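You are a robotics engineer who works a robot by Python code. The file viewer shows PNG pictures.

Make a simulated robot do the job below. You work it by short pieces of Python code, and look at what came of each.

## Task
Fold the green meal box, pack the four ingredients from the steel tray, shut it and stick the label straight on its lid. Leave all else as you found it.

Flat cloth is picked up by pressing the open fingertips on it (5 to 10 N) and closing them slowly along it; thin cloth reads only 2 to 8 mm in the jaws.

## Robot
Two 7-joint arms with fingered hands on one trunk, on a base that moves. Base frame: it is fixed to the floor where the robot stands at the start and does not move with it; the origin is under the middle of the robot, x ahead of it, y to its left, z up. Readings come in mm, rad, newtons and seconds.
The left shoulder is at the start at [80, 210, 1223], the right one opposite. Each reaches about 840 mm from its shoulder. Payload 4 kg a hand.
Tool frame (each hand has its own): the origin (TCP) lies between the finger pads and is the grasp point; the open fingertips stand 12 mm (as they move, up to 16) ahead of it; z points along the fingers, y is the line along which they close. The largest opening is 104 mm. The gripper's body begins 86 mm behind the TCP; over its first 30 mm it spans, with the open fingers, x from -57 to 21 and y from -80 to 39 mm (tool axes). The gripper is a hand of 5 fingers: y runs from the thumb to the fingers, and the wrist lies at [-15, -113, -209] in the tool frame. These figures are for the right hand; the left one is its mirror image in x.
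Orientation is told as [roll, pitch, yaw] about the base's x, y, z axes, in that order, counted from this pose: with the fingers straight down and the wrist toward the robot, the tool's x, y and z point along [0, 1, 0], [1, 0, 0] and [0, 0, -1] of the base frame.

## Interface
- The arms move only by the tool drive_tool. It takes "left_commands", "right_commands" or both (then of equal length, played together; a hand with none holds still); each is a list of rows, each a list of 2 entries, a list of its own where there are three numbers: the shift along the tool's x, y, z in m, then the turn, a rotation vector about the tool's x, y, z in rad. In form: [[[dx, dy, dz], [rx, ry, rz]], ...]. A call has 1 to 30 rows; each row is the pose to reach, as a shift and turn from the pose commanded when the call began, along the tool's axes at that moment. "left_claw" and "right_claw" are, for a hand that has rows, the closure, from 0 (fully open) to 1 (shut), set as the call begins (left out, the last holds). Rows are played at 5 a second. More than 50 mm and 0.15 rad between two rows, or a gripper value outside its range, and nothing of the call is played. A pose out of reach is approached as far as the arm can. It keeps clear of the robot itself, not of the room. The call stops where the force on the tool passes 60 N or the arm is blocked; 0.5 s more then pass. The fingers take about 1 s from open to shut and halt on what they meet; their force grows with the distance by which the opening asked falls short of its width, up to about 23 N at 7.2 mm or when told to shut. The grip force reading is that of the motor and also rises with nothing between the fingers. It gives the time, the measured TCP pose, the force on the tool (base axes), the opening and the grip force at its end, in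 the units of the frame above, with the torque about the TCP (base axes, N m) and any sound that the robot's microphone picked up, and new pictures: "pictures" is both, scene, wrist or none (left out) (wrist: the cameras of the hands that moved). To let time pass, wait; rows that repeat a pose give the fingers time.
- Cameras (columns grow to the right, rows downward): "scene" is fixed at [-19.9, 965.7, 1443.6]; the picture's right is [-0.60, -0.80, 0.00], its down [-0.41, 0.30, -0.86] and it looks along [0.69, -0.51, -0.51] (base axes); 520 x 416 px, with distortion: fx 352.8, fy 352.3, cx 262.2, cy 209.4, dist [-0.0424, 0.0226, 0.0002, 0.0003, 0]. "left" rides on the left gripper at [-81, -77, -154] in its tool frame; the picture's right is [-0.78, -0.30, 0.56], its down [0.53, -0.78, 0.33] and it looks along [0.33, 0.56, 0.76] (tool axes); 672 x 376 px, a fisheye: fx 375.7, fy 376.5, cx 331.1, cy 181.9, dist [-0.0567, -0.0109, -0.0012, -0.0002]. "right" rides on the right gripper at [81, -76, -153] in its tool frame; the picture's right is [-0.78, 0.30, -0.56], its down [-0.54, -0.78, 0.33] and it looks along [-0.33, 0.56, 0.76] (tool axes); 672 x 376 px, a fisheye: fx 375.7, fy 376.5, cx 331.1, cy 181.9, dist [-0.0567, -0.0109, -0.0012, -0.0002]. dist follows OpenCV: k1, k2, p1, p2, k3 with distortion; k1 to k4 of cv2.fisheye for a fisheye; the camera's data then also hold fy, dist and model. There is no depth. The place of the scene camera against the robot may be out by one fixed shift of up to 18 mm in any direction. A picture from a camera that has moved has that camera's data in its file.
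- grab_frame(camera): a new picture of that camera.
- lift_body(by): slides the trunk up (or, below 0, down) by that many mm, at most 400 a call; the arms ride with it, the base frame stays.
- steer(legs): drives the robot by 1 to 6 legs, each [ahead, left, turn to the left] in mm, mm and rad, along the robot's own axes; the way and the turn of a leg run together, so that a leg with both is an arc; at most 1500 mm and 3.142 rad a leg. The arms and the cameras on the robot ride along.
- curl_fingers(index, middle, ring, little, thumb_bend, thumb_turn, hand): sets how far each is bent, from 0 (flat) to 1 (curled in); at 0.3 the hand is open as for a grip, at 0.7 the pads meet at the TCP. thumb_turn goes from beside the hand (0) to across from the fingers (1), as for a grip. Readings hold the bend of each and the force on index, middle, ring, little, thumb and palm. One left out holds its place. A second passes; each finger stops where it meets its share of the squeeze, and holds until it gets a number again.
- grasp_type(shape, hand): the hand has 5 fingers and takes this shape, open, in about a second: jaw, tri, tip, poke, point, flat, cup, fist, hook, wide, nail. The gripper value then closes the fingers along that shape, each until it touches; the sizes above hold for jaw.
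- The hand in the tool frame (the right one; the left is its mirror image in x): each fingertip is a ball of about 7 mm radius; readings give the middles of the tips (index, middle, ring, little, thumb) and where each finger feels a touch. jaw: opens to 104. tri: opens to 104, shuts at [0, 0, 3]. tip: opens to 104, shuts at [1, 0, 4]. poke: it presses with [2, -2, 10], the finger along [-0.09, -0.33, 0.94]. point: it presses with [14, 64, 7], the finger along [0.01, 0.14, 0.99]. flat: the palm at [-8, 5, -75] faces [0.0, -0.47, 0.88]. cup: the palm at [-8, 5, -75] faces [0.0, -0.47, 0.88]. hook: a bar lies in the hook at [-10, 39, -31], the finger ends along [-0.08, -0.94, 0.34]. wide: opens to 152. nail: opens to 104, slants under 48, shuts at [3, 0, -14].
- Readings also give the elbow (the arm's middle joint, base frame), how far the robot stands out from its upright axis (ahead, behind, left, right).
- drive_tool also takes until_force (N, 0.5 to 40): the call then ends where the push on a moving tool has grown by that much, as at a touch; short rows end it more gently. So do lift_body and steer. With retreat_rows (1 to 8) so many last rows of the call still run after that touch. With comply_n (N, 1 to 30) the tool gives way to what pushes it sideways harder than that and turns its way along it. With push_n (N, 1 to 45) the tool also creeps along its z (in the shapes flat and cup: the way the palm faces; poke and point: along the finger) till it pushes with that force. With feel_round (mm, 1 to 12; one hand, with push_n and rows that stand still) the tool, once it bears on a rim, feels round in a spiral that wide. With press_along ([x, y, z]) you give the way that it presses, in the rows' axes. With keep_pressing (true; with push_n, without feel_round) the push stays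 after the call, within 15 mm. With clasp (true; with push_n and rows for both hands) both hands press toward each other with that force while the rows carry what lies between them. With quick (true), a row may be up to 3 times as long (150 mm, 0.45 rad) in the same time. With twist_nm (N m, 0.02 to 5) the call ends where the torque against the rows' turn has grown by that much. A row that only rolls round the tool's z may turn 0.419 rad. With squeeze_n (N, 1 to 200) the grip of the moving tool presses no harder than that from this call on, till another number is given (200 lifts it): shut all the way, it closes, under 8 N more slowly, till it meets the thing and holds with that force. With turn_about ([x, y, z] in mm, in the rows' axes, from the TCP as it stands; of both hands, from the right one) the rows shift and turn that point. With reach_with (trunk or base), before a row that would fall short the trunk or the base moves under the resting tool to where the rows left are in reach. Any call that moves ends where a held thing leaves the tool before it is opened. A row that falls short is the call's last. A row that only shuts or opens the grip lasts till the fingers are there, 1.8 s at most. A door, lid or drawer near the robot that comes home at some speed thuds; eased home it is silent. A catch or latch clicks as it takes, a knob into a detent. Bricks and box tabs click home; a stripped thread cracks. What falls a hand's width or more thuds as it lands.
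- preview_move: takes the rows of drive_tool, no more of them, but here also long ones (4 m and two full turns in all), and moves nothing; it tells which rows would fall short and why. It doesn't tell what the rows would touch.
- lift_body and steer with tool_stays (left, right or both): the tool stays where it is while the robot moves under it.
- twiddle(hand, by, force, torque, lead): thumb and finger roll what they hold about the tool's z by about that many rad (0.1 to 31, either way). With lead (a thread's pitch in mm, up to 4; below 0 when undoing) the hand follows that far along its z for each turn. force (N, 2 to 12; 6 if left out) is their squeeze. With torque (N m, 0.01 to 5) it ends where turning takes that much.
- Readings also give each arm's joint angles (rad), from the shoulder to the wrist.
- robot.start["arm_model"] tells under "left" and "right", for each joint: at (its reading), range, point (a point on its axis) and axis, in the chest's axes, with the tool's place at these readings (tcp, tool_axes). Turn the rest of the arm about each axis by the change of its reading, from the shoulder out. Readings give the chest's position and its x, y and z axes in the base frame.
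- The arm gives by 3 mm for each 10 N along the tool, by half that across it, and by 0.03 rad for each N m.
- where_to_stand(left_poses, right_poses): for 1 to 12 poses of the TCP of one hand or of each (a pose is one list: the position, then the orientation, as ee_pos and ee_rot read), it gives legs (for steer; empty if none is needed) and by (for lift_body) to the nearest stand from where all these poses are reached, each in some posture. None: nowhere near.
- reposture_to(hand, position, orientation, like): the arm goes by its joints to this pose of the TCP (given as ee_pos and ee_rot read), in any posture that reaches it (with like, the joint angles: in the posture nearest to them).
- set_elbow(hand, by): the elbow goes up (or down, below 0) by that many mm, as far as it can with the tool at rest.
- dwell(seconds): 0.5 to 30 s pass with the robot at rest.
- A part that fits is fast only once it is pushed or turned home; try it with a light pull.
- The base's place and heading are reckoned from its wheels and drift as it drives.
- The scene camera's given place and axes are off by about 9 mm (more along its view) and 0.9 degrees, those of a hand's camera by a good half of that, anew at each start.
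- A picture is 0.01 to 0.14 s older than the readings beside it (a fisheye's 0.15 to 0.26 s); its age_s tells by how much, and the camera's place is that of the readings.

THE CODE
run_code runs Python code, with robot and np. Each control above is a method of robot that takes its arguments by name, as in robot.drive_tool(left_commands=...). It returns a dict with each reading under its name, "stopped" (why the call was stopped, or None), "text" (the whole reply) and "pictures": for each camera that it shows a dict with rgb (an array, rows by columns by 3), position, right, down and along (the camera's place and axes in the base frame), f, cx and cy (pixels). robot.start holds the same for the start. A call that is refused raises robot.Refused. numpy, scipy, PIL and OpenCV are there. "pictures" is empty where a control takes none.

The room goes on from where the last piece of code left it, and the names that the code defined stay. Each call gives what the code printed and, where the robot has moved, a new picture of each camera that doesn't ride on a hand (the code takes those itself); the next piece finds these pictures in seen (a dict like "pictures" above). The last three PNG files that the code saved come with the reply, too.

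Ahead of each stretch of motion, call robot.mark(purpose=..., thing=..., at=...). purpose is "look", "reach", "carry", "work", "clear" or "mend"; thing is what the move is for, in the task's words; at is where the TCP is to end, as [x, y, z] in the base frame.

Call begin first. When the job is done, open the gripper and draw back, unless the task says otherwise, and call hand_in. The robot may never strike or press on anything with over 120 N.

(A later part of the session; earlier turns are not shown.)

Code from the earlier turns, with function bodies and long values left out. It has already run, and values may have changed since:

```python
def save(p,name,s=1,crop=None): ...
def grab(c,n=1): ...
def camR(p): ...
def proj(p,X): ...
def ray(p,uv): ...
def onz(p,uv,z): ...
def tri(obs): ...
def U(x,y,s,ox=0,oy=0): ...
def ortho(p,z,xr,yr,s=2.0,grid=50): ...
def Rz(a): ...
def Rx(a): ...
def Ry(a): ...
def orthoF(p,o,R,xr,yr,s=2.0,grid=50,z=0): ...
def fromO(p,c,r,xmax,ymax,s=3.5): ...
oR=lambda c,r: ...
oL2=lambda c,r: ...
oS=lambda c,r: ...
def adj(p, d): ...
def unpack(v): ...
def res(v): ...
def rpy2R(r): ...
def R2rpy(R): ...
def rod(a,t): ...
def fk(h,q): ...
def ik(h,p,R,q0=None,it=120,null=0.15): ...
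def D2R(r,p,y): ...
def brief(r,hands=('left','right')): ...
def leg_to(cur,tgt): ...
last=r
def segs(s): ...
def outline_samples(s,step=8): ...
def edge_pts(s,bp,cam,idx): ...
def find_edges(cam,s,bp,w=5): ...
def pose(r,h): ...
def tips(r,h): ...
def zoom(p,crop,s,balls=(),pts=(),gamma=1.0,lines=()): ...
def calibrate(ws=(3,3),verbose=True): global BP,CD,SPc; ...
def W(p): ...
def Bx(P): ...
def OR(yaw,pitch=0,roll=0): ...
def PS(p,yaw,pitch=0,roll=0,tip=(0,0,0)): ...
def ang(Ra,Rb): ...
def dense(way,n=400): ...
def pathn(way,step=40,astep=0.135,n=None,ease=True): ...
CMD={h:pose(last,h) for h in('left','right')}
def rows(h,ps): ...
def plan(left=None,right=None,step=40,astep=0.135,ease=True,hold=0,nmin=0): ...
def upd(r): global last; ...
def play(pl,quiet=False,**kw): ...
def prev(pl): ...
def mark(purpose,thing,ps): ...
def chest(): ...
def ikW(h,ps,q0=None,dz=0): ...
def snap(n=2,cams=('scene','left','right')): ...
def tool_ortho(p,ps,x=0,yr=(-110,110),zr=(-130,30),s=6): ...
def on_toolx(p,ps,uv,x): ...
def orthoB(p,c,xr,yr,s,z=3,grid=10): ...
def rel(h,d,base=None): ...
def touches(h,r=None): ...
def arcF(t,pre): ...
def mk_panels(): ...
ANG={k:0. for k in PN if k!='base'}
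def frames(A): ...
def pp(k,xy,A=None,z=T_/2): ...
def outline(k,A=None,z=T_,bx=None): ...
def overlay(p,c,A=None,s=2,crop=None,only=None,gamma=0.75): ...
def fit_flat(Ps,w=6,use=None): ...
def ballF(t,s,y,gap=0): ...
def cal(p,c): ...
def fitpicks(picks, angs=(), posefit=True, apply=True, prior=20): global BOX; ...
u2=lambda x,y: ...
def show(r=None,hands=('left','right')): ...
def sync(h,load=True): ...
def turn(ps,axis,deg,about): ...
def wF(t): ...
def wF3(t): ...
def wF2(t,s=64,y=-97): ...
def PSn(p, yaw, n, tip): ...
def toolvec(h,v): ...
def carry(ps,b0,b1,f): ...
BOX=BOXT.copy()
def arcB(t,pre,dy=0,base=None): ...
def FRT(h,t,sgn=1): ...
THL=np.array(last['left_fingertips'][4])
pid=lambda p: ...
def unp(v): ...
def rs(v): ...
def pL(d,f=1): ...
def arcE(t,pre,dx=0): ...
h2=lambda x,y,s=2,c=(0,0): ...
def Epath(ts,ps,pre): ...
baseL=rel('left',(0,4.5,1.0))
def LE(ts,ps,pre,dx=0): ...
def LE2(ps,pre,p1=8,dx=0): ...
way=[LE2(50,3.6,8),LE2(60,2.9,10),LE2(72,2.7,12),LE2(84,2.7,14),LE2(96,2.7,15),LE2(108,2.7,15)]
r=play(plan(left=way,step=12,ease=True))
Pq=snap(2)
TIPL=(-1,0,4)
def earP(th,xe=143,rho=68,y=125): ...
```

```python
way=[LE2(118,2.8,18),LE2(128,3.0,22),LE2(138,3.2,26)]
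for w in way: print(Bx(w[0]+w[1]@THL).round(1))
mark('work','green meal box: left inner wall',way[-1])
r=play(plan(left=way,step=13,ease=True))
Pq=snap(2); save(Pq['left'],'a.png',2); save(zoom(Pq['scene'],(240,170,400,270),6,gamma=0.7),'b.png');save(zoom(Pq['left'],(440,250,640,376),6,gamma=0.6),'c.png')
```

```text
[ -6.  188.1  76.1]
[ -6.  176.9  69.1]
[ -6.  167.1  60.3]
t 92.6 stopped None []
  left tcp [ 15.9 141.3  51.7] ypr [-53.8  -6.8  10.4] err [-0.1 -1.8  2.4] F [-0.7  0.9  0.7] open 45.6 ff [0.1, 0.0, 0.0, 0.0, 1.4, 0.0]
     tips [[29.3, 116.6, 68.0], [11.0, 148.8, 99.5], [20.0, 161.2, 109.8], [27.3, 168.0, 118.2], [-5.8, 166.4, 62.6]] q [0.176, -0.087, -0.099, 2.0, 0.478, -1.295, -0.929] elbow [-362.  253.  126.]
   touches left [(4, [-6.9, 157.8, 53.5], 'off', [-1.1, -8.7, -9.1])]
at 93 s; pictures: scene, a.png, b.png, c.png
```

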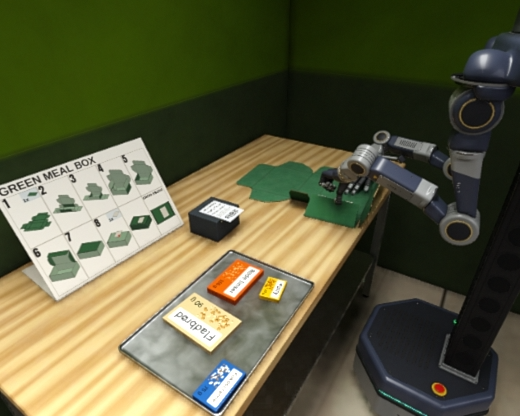

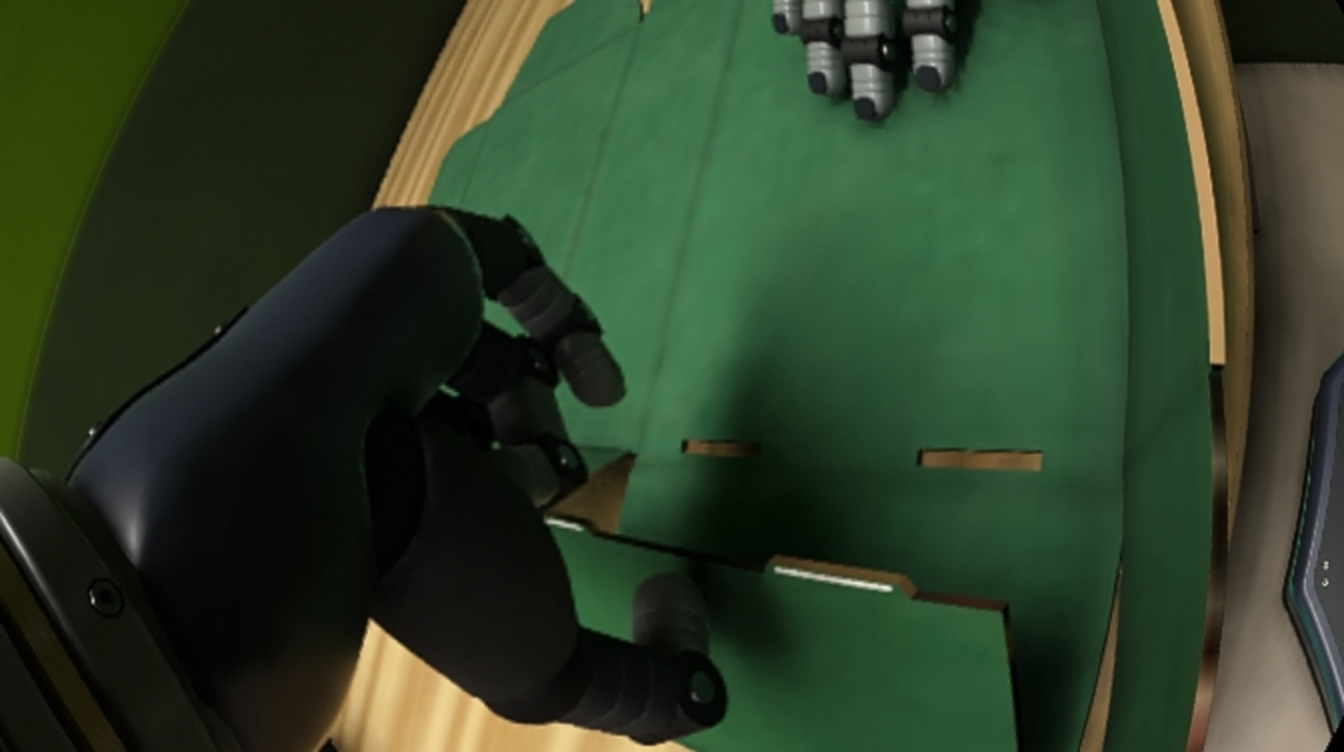

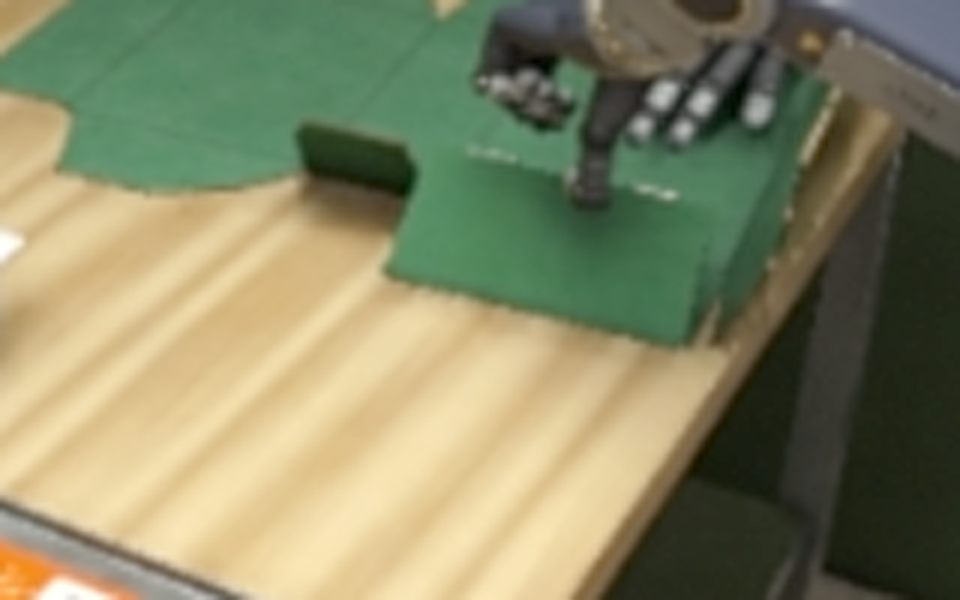

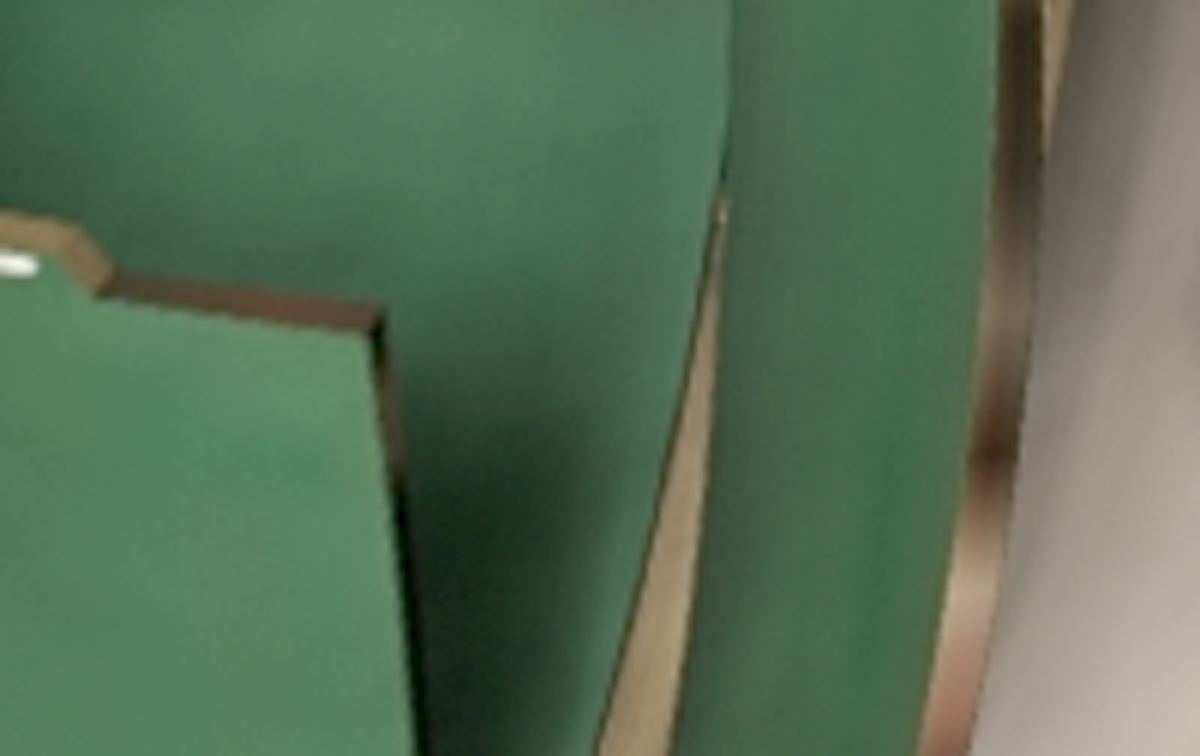

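```python
w1=rel('left',(0,14,28)); w2=PS((20,178,118),-62,-5,7,tip=THL)
w3=PS((143,170,100),-87,0,0,tip=TIPL)
mark('reach','green meal box: left back ear',w3)
pl=plan(left=[w1,w2,w3],step=40); prev(pl)
r=play(pl)
r=upd(robot.grasp_type(shape='tip',hand='left')); show(r,['left'])
Pq=snap(2); save(overlay(Pq['left'],'left',s=2,only=['base','ebL','back','lid','dustL','sideL']),'a.png'); save(overlay(Pq['scene'],'scene',s=6,crop=(240,160,400,270),only=['ebL','sideL','lid','tuck']),'b.png')
```

```text
7 rows: every row is in reach
t 95.1 stopped None []
  left tcp [143.8 168.9 102.9] ypr [-87.1   0.1  -0.1] err [-0.2 -1.2 -1.1] F [ 0.8 -0.2 -0.2] open 44.1 ff [0.1, 0.0, 0.0, 0.0, 0.0, 0.1]
     tips [[143.9, 139.3, 116.2], [152.9, 172.6, 150.5], [169.0, 176.8, 158.5], [180.3, 177.6, 165.1], [141.7, 199.1, 117.7]] q [0.246, 0.763, -0.105, 1.161, 0.749, -1.833, -1.332] elbow [-123.  280.  190.]
t 96.0 stopped None []
  left tcp [143.8 169.  102.8] ypr [-87.1   0.1  -0.1] err [-0.2 -1.1 -1.2] F [-0.7 -0.2 -0.2] open 91.8 ff [0.1, 0.1, 0.0, 0.1, 0.0, 0.0]
     tips [[147.2, 111.2, 100.0], [152.9, 172.7, 150.4], [169.0, 176.9, 158.4], [180.3, 177.6, 165.0], [140.3, 227.5, 100.7]] q [0.248, 0.763, -0.105, 1.161, 0.747, -1.831, -1.332] elbow [-123.  280.  190.]
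at 96 s; pictures: scene, a.png, b.png
```

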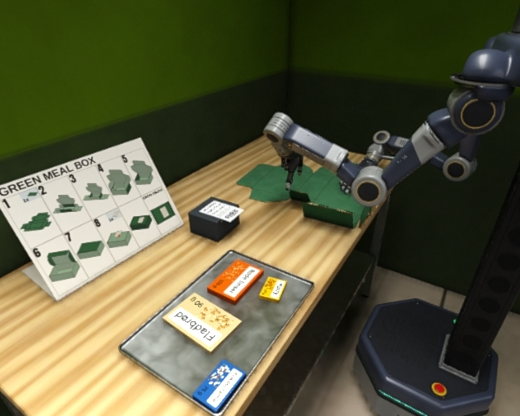

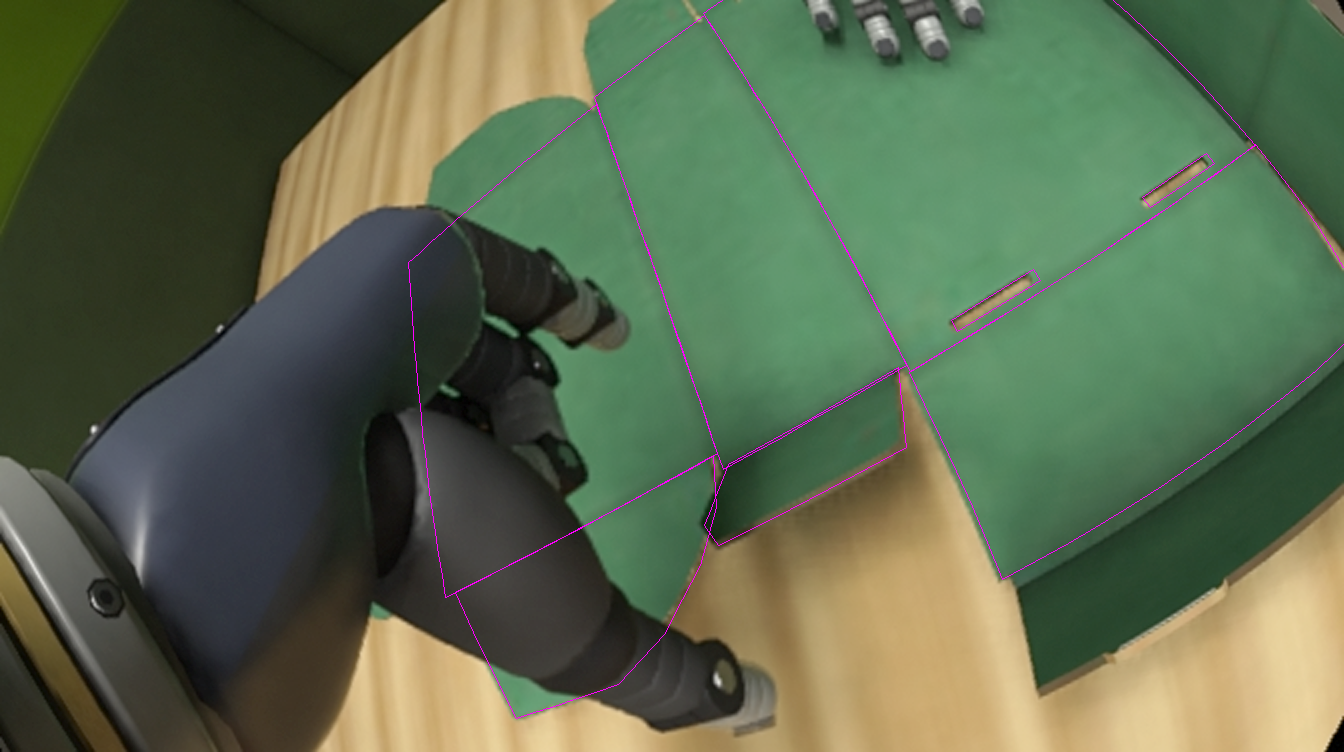

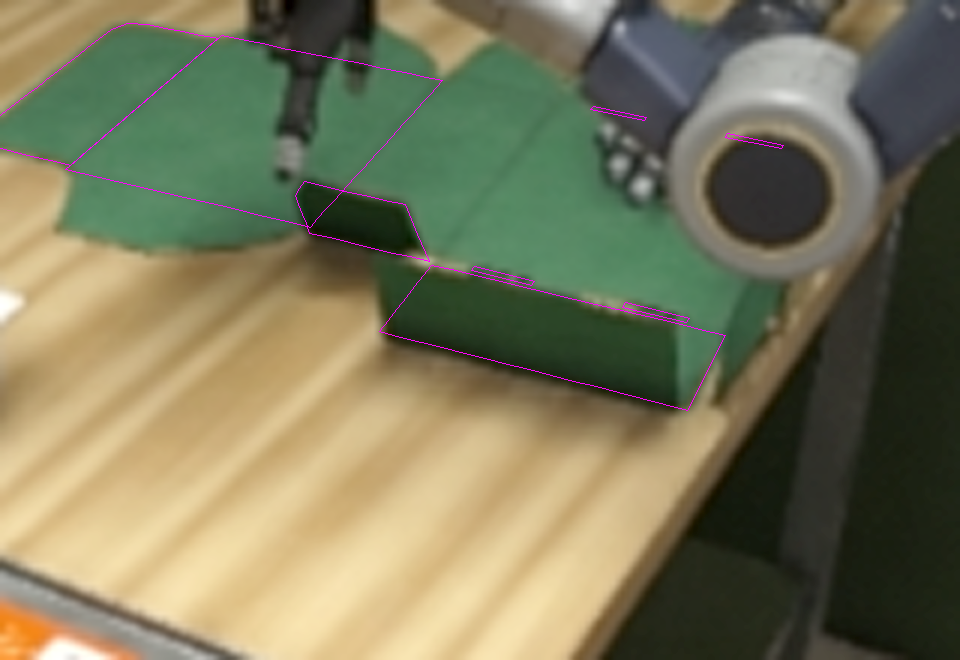

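```python
L=Pq['left'];S=Pq['scene']
ANG['topL']=15;ANG['inL']=50
picks=[('left',L,'inL',(81,298),1.5,h2(1040,694)),('left',L,'topL',(84,218.5),3,h2(1016,585)),('left',L,'sideL',(87.5,211.5),3,h2(1001,581)),('left',L,'base',(45.5,121.3),3,h2(992,302)),('left',L,'base',(-45.5,121.3),3,h2(1175,183)),
('left',L,'ebL',(151.6,206.5),1.5,h2(715,547)),('left',L,'ebL',(90.3,206.5),1.5,h2(905,449)),
('scene',S,'inL',(81,298),1.5,h2(375,263,6,(240,160))),('scene',S,'inL',(-81,298),1.5,h2(676,335,6,(240,160))),('scene',S,'tuck',(417,92),3,h2(-28,140,6,(240,160)))][:-1]
bx,A=fitpicks(picks,('ebL','topL','inL'),apply=True,prior=3)
sync('left',False)
w1=PS((141,166,72),-88,0,0,tip=TIPL); w2=PS((141,150,64),-89,0,0,tip=TIPL); w3=PS((141,126,69),-90,0,0,tip=TIPL)
mark('reach','green meal box: left back ear',w3)
r=play(plan(left=[w1,w2,w3],step=22),left_claw=0.55)
r=play({'left':[w3]},left_claw=1.0,squeeze_n=16)
Pq=snap(2); save(overlay(Pq['left'],'left',A={**ANG,'ebL':90},s=2,only=['base','ebL','back','sideL']),'a.png')
```

```text
shift [ 2.11 -0.31] turn 0.48 {'ebL': 52.3, 'topL': 39.9, 'inL': 25.4} res [0.6 1.1 0.5 1.  1.7 0.9 0.8 2.5 2.7]
t 97.6 stopped None []
  left tcp [143.1 124.3  74.3] ypr [-89.7  -0.2  -0.2] err [ 1.1 -1.7  1.3] F [0.  0.1 0.3] open 36.9 ff [0.0, 0.0, 0.0, 0.0, 0.1, 0.1]
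     tips [[141.6, 103.2, 70.8], [152.4, 128.9, 122.3], [167.3, 131.3, 131.3], [179.0, 133.3, 138.0], [141.6, 147.5, 73.0]] q [0.168, 0.737, -0.127, 1.1, 0.747, -1.728, -1.346] elbow [-127.  264.  184.]
t 99.7 stopped None []
  left tcp [143.2 124.4  74.7] ypr [-89.8  -0.3  -0.1] err [ 1.2 -1.6  1.7] F [0.4 0.1 1.7] open 3.9 ff [12.1, 0.0, 0.0, 0.0, 12.1, 0.0]
     tips [[140.3, 125.9, 73.0], [152.5, 129.1, 128.5], [169.0, 131.6, 135.8], [179.0, 132.2, 141.0], [143.3, 138.8, 73.1]] q [0.168, 0.737, -0.127, 1.1, 0.747, -1.728, -1.346] elbow [-127.  264.  184.]
     mean F [ 0.23  0.29 -0.01]
   touches left [(0, [140.0, 129.9, 71.8], 'off', [-0.3, 4.0, -1.2]), (4, [142.3, 133.0, 73.7], 'off', [-1.0, -5.8, 0.6])]
at 100 s; pictures: scene, a.png
```

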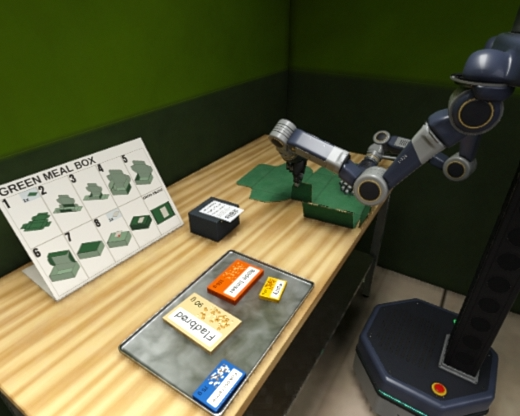

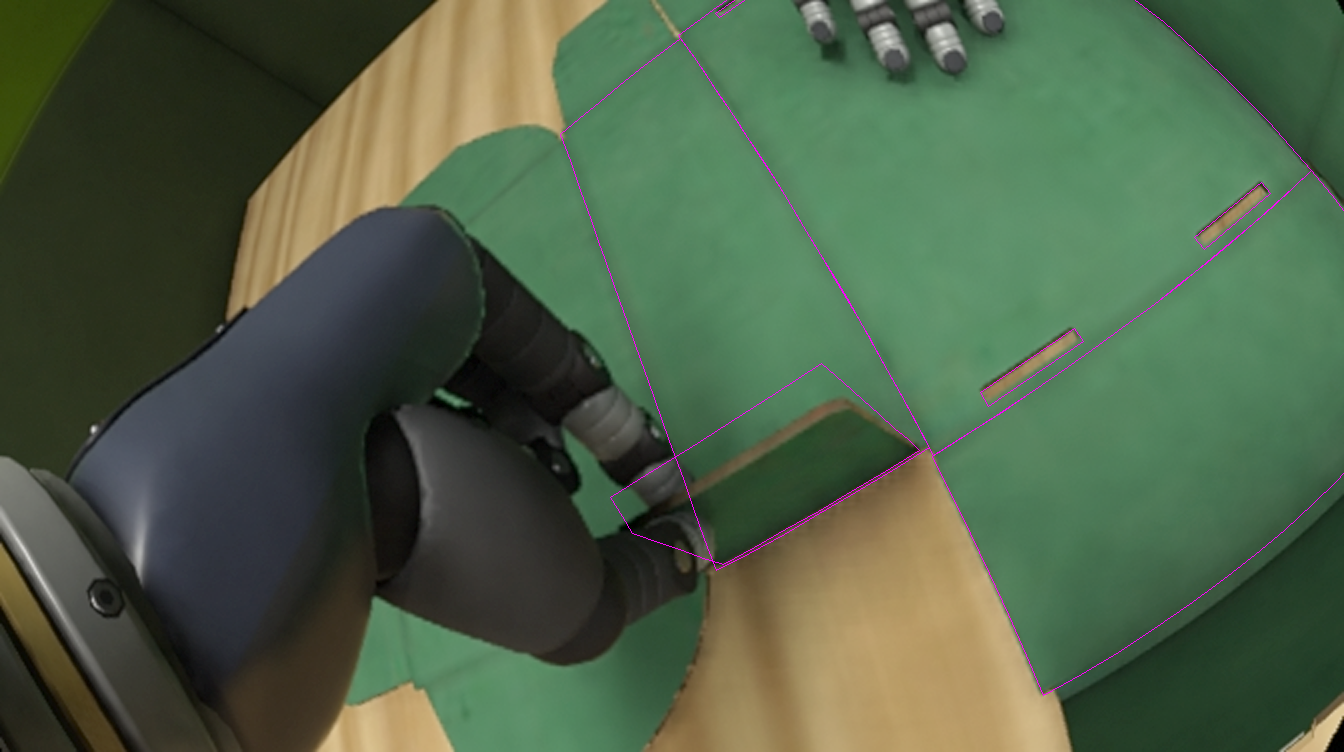

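```python
p0,Rk=CMD['left']; pin=np.array([141.2,131.5,72.7])-np.array([1.2,-1.6,1.7])*0   # pinch point as read
off=p0-W(pin)
def backP(th,tl):
    t=np.radians(th); s=pin[0]-87; rho=pin[2]-1.5
    c=np.array([87+s*np.cos(t)-rho*np.sin(t),pin[1]-5*th/91,1.5+s*np.sin(t)+rho*np.cos(t)])
    Rj=rod(Rz(BOX[3])@np.array([0,-1.,0]),np.radians(tl)); return (W(c)+Rj@off,Rj@Rk)
way=[backP(th,th*30/91) for th in np.linspace(0,91,14)[1:]]
mark('work','green meal box: back wall',way[-1])
pl=plan(left=way,step=13); prev(pl)
r=play(pl); show(r,['right'])
Pq=snap(2); A_={**ANG,'ebL':89,'back':90}
save(overlay(Pq['left'],'left',A=A_,s=2),'a.png'); save(overlay(Pq['scene'],'scene',A=A_,s=4,crop=(230,80,450,270)),'b.png')
```

```text
12 rows: every row is in reach
t 102.6 stopped None []
  left tcp [ 14.  118.9  62.1] ypr [-89.9  -0.1  30.2] err [-1.4 -2.1  7. ] F [-5.1  0.   9. ] open 2.9 ff [14.1, 0.0, 0.1, 0.1, 15.0, 0.1]
     tips [[13.2, 120.0, 57.4], [-8.1, 122.0, 117.4], [2.6, 123.4, 130.8], [10.1, 124.0, 142.4], [14.2, 131.2, 59.8]] q [0.211, -0.058, -0.164, 1.988, 0.607, -1.393, -1.607] elbow [-350.  256.  122.]
   touches left [(0, [12.3, 124.0, 58.4], 'off', [-0.9, 4.0, 1.0]), (4, [15.5, 126.8, 60.7], 'off', [1.3, -4.4, 1.0])]
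t 102.6 stopped None []
  right tcp [-35.9 -90.2 -37.4] ypr [ 77.8 -14.   -4.8] err [-4.6  1.4  4.1] F [-3.   0.8 16.4] open 0.3 ff [5.3, 11.6, 0.0, 0.1, 0.0, 0.1]
     tips [[-30.3, -2.4, 8.1], [-6.3, 3.2, 8.6], [12.9, -10.3, 12.8], [28.0, -38.8, 20.0], [-69.8, -38.8, 17.9]] q [-0.056, 0.101, 0.227, 1.456, 0.871, -1.564, -1.686] elbow [-355. -157.  120.]
   touches right [(0, [-30.3, -1.9, 4.5], 'off', [0.0, 0.5, -3.6]), (1, [-5.8, 3.3, 3.6], 'off', [0.4, 0.1, -5.0])]
at 103 s; pictures: scene, a.png, b.png
```

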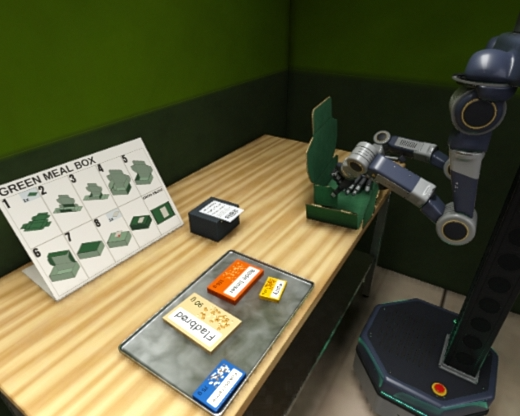

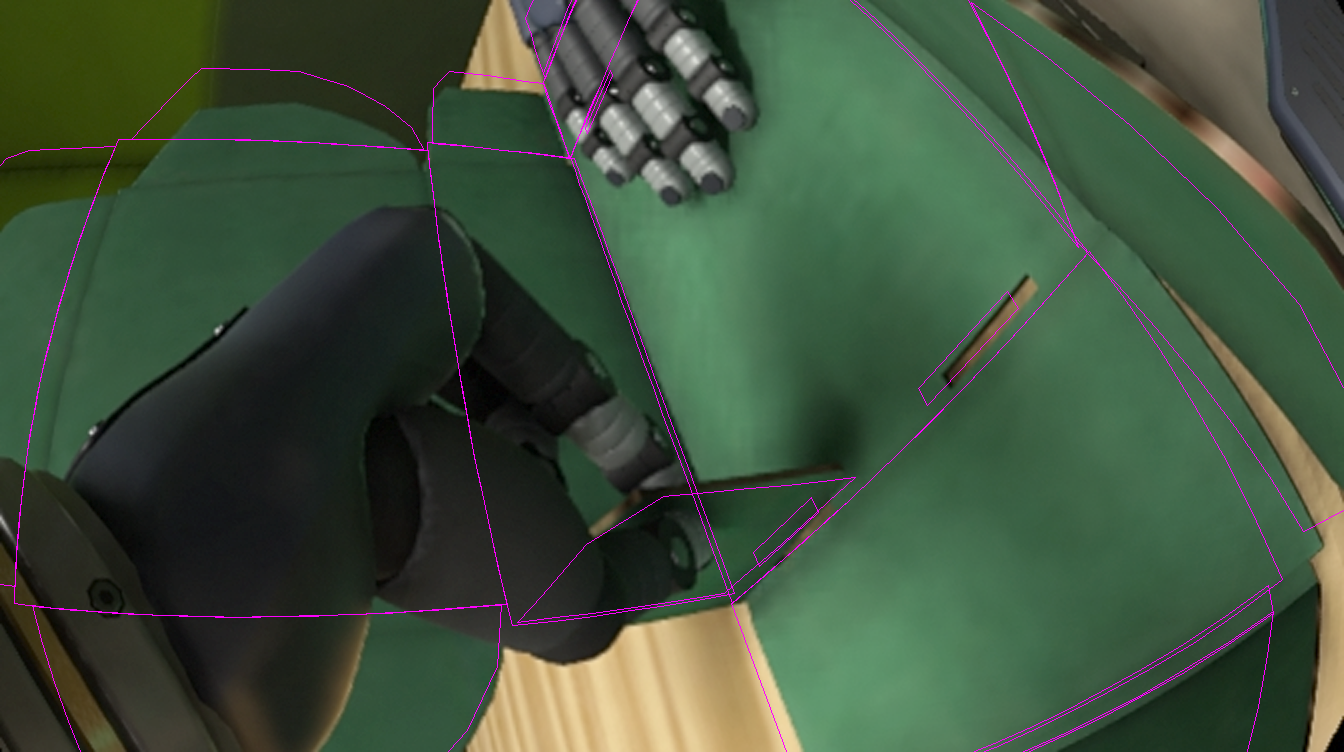

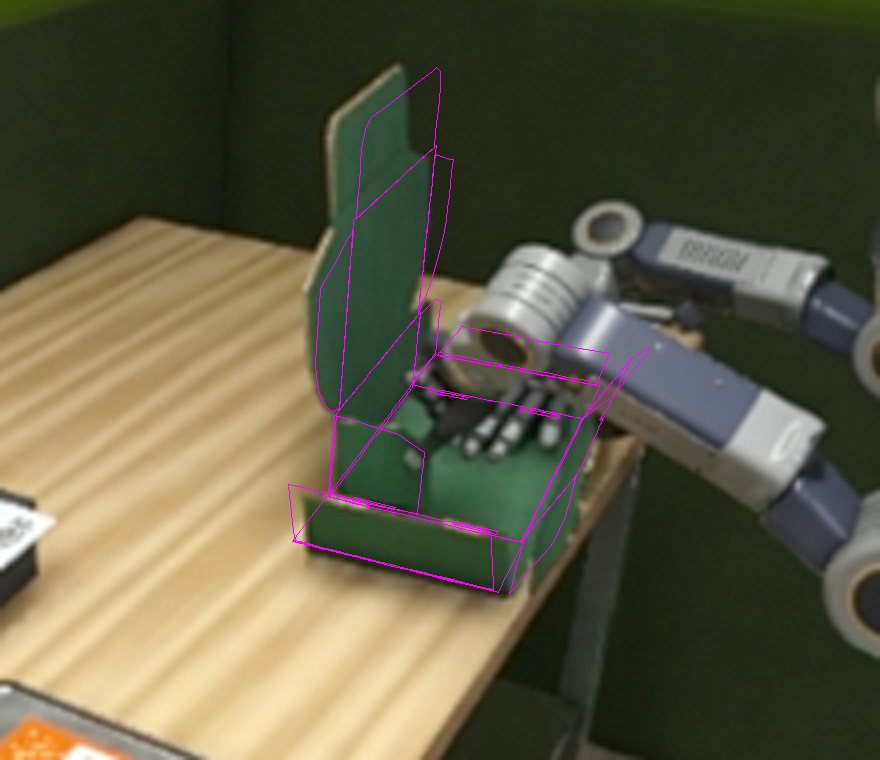

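```python
L=Pq['left'];S=Pq['scene']; ANG['back']=85; ANG['ebL']=89; ANG['topL']=25; ANG['inL']=40
cs=(230,80)
picks=[('left',L,'sideL',(-87.5,211.5),3,h2(1323,545)),('left',L,'base',(-45.5,121.3),3,h2(989,332)),('left',L,'sideL',(87.5,128),3,h2(748,603)),
('left',L,'ebL',(90.3,206.5),1.5,h2(842,468)),('left',L,'lid',(340,-117.5),3,h2(131,188)),
('scene',S,'inL',(81,298),1.5,h2(303,495,4,cs)),('scene',S,'inL',(-81,298),1.5,h2(507,540,4,cs)),('scene',S,'tuck',(417,-92),1.5,h2(398,65,4,cs)),('scene',S,'tuck',(417,92),1.5,h2(335,112,4,cs))]
bx,A=fitpicks(picks,('ebL','back','lid','inL'),apply=True,prior=20)
show()
save(overlay(Pq['left'],'left',s=2),'a.png'); save(overlay(Pq['scene'],'scene',s=4,crop=(230,80,450,270)),'b.png'); save(overlay(Pq['right'],'right',s=2),'c.png')
```

```text
shift [-5.77  2.18] turn 1.52 {'ebL': 91.0, 'back': 82.0, 'lid': 2.1, 'inL': 40.0} res [0.3 1.3 0.8 0.1 5.3 0.9 0.5 0.7 1.4]
t 102.6 stopped None []
  left tcp [ 22.9 116.2  62.1] ypr [-91.5  -0.1  30.2] err [-1.4 -2.   7. ] F [-5.1  0.1  9. ] open 2.9 ff [14.1, 0.0, 0.1, 0.1, 15.0, 0.1]
     tips [[22.1, 117.3, 57.4], [0.9, 119.9, 117.4], [11.6, 120.9, 130.8], [19.1, 121.4, 142.4], [23.4, 128.5, 59.8]] q [0.211, -0.058, -0.164, 1.988, 0.607, -1.393, -1.607] elbow [-337.  262.  122.]
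   touches left [(0, [21.2, 121.3, 58.4], 'off', [-0.8, 4.0, 1.0]), (4, [24.6, 124.1, 60.7], 'off', [1.2, -4.4, 1.0])]
  right tcp [-32.6 -91.6 -37.4] ypr [ 76.3 -14.   -4.8] err [-4.6  1.6  4.1] F [-2.9  0.8 16.4] open 0.3 ff [5.3, 11.6, 0.0, 0.1, 0.0, 0.1]
     tips [[-24.7, -3.9, 8.1], [-0.5, 1.0, 8.6], [18.3, -12.9, 12.8], [32.7, -41.8, 20.0], [-65.1, -39.2, 17.9]] q [-0.056, 0.101, 0.227, 1.456, 0.871, -1.564, -1.686] elbow [-354. -150.  120.]
   touches right [(0, [-24.7, -3.4, 4.5], 'off', [0.0, 0.5, -3.6]), (1, [-0.0, 1.1, 3.6], 'off', [0.4, 0.1, -5.0])]
at 103 s; pictures: a.png, b.png, c.png
```

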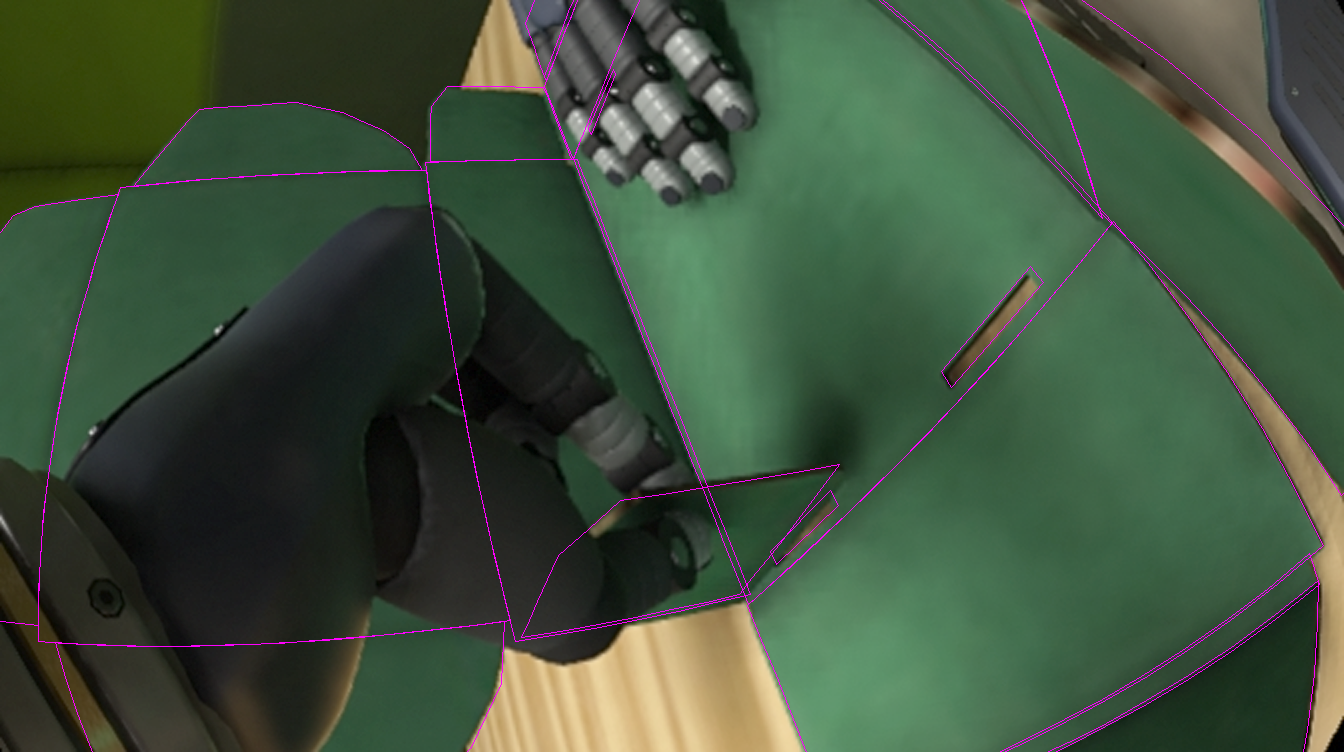

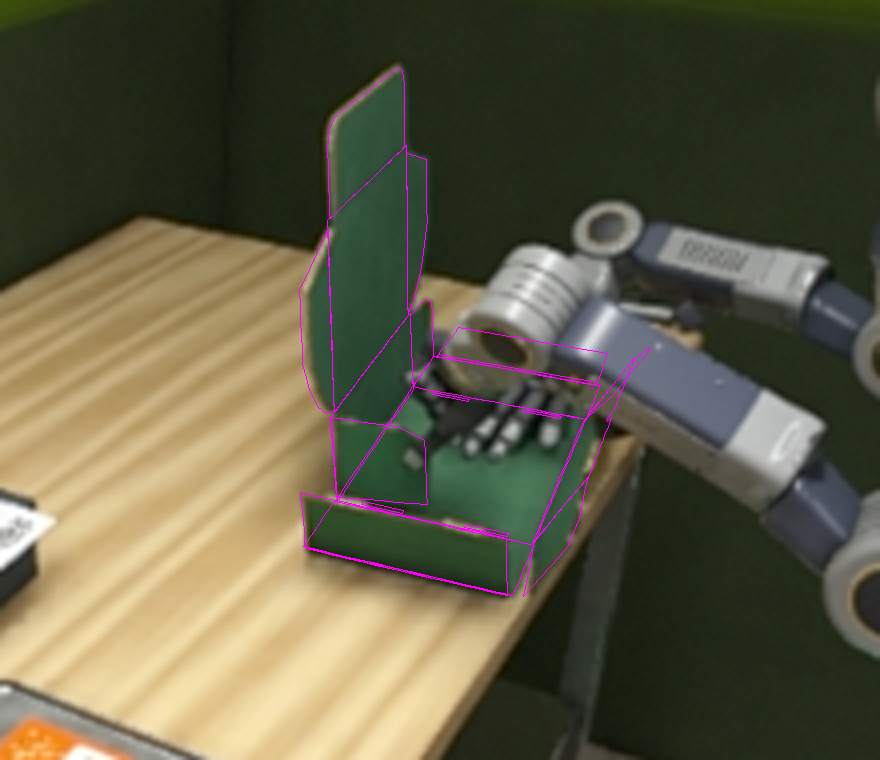

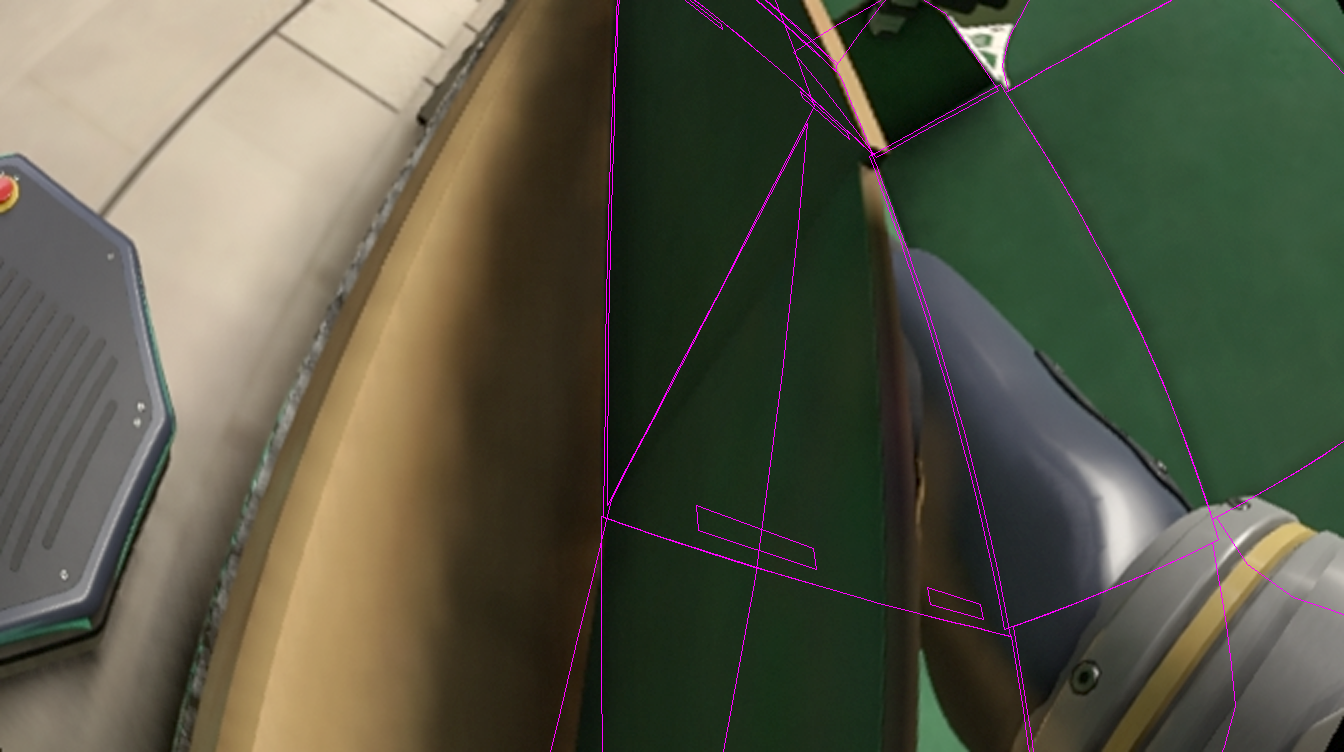

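```python
baseB=CMD['left']
cpin=Bx(baseB[0]+baseB[1]@np.array([-1,0,4.]))
print(cpin)
def backQ(d,dr,tl):
    v=cpin-np.array([87,cpin[1],1.5]); rr=np.hypot(v[0],v[2]); a=np.arctan2(v[2],v[0])+np.radians(d)
    c=np.array([87+(rr+dr)*np.cos(a),cpin[1],1.5+(rr+dr)*np.sin(a)])
    ps=rel('left',c-cpin,baseB); return turn(ps,(0,-1,0),tl,c)
way=[backQ(5,2,1),backQ(10,3,2)]
mark('work','green meal box: back wall',way[-1])
r=play(plan(left=way,step=8,ease=False))
Pq=snap(2); save(overlay(Pq['scene'],'scene',A={**ANG,'back':91},s=4,crop=(230,80,450,270)),'b.png')
```

```text
[ 25.45 118.19  51.14]
t 103.5 stopped None []
  left tcp [ 15.6 117.9  53.2] ypr [-91.5  -0.2  32.7] err [ 1.7 -0.3  8.1] F [0.4 0.  9.8] open 2.8 ff [13.4, 0.1, 0.0, 0.0, 13.5, 0.0]
     tips [[14.9, 119.0, 48.5], [-8.8, 121.7, 107.4], [1.3, 122.8, 121.3], [8.3, 123.3, 133.3], [16.2, 130.2, 50.9]] q [0.213, -0.134, -0.157, 2.007, 0.613, -1.319, -1.679] elbow [-363.  260.  128.]
   touches left [(0, [13.8, 122.3, 49.8], 'off', [-1.1, 3.2, 1.3]), (4, [16.4, 126.3, 51.3], 'off', [0.2, -3.9, 0.5])]
at 103 s; pictures: scene, b.png
```

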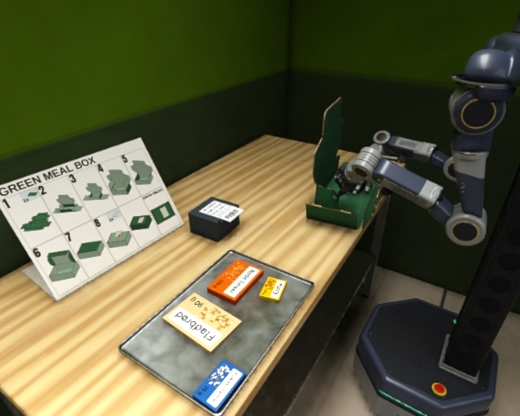

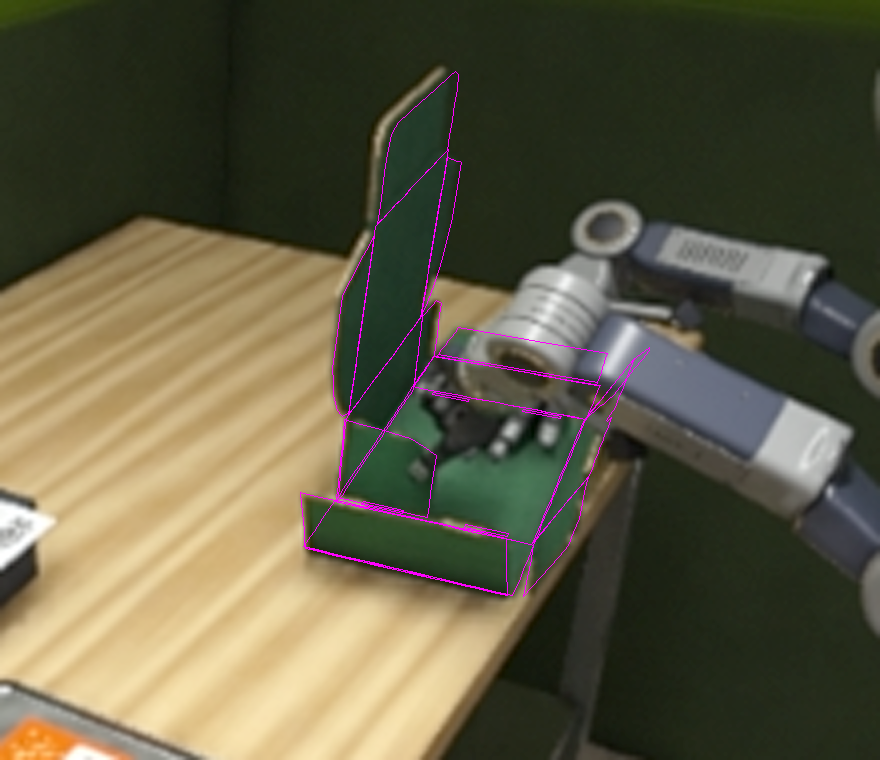

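```python
baseB=pose(last,'left'); cpin=np.array([15.1,124.3,50.5])
way=[backQ(-d,0,-d*0.45) for d in (6,14,22,30,38)]
mark('work','green meal box: back wall',way[-1])
r=play(plan(left=way,step=16))
Pq=snap(2); save(overlay(Pq['scene'],'scene',A={**ANG,'back':52},s=4,crop=(230,80,450,270)),'b.png')
```

```text
t 105.2 stopped None []
  left tcp [ 63. 119.  88.] ypr [-91.3  -0.6  15.5] err [1.2 1.1 1.2] F [ 1.1  1.1 -2. ] open 2.6 ff [11.7, 0.1, 0.1, 0.0, 12.3, 0.1]
     tips [[61.2, 121.3, 85.4], [55.8, 122.8, 147.1], [69.6, 123.8, 157.3], [79.7, 124.3, 166.6], [63.0, 132.5, 85.5]] q [0.202, 0.312, -0.15, 1.766, 0.684, -1.7, -1.356] elbow [-226.  267.  131.]
   touches left [(0, [60.9, 125.1, 85.6], 'off', [-0.3, 3.8, 0.2]), (4, [62.6, 127.4, 86.1], 'off', [-0.5, -5.1, 0.6])]
at 105 s; pictures: scene, b.png
```

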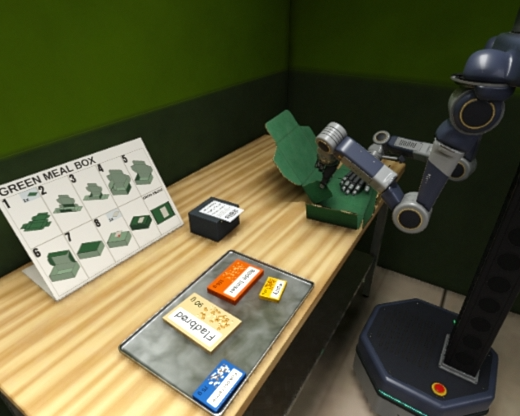

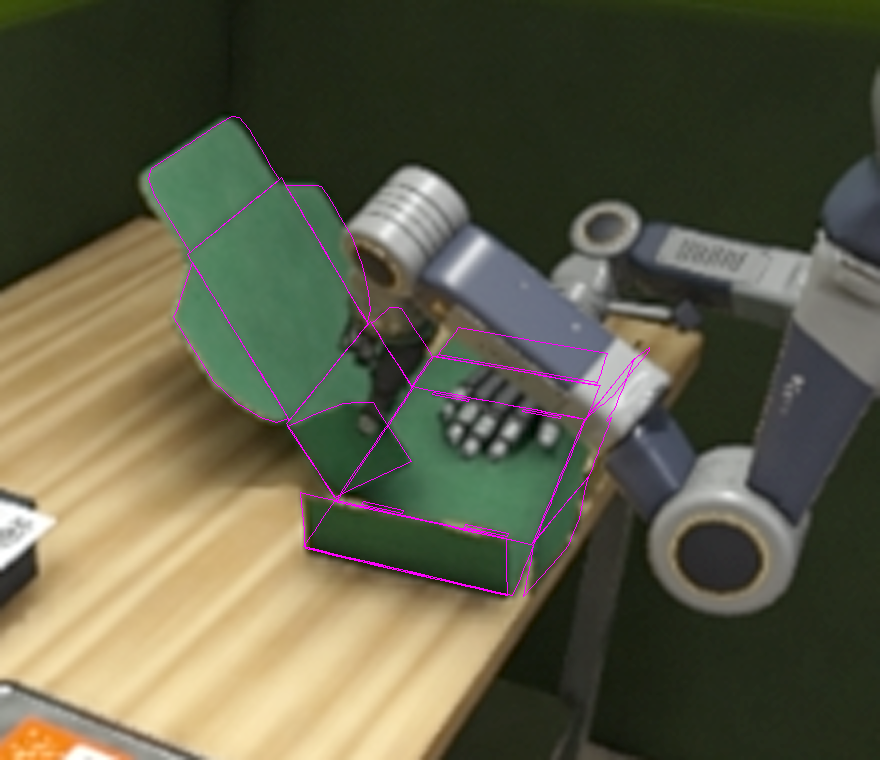

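```python
sync('left',False)
w1=rel('left',(-6,6,32))
mark('clear','green meal box: left back ear',w1)
r=play(plan(left=[rel('left',(0,2,4)),w1],step=14),left_claw=0.72,squeeze_n=200,quiet=True)
def frontEar(phi,s=58,rho=55,gap=10,th=65,sg=1):
    t=np.radians(th); f=np.radians(phi); a=np.array([-np.cos(t),0,np.sin(t)]); n=np.array([np.sin(t),0,np.cos(t)]); yv=np.array([0,sg*1.,0])
    return np.array([-87,sg*125,1.5])+s*a+rho*(np.cos(f)*yv+np.sin(f)*n)+gap*(np.sin(f)*yv-np.cos(f)*n)
def tl(p,yaw,t): return turn(PS(p,yaw,0,0,tip=TIPL),(0,-1,0),t,p)
w2=tl((-40,160,128),-84,4); w3=tl((-138,180,112),-76,-2); w4=tl((-143,181,60),-75,-2)
mark('reach','green meal box: front left ear',w4)
pl=plan(left=[w2,w3,w4],step=42); prev(pl)
r=play(pl,left_claw=0.97)
for f in (0,45,90,135): print(frontEar(f,gap=14).round(1))
Pq=snap(2); ANG['back']=46; ANG['ebL']=55; ANG['lid']=0
save(overlay(Pq['scene'],'scene',s=4,crop=(230,80,450,270)),'b.png'); save(overlay(Pq['left'],'left',s=2),'a.png')
```

```text
8 rows: every row is in reach
t 111.8 stopped None []
  left tcp [-144.2  179.1   63.6] ypr [-75.    0.2  -1.8] err [-2.3 -2.1 -0.4] F [-0.1  0.  -0.8] open 4.2 ff [0.0, 0.0, 0.1, 0.0, 0.1, 0.0]
     tips [[-143.4, 170.5, 59.1], [-135.2, 185.6, 110.5], [-120.2, 192.7, 118.0], [-109.3, 197.0, 124.1], [-147.2, 188.6, 60.1]] q [1.552, 1.353, -2.335, 2.279, 1.124, -0.576, -0.36] elbow [-265.  557.  376.]
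[-124.2  180.    48.1]
[-85.2 173.8  66.3]
[-61.7 139.   77.3]
[-67.3  96.   74.7]
at 112 s; pictures: scene, b.png, a.png
```

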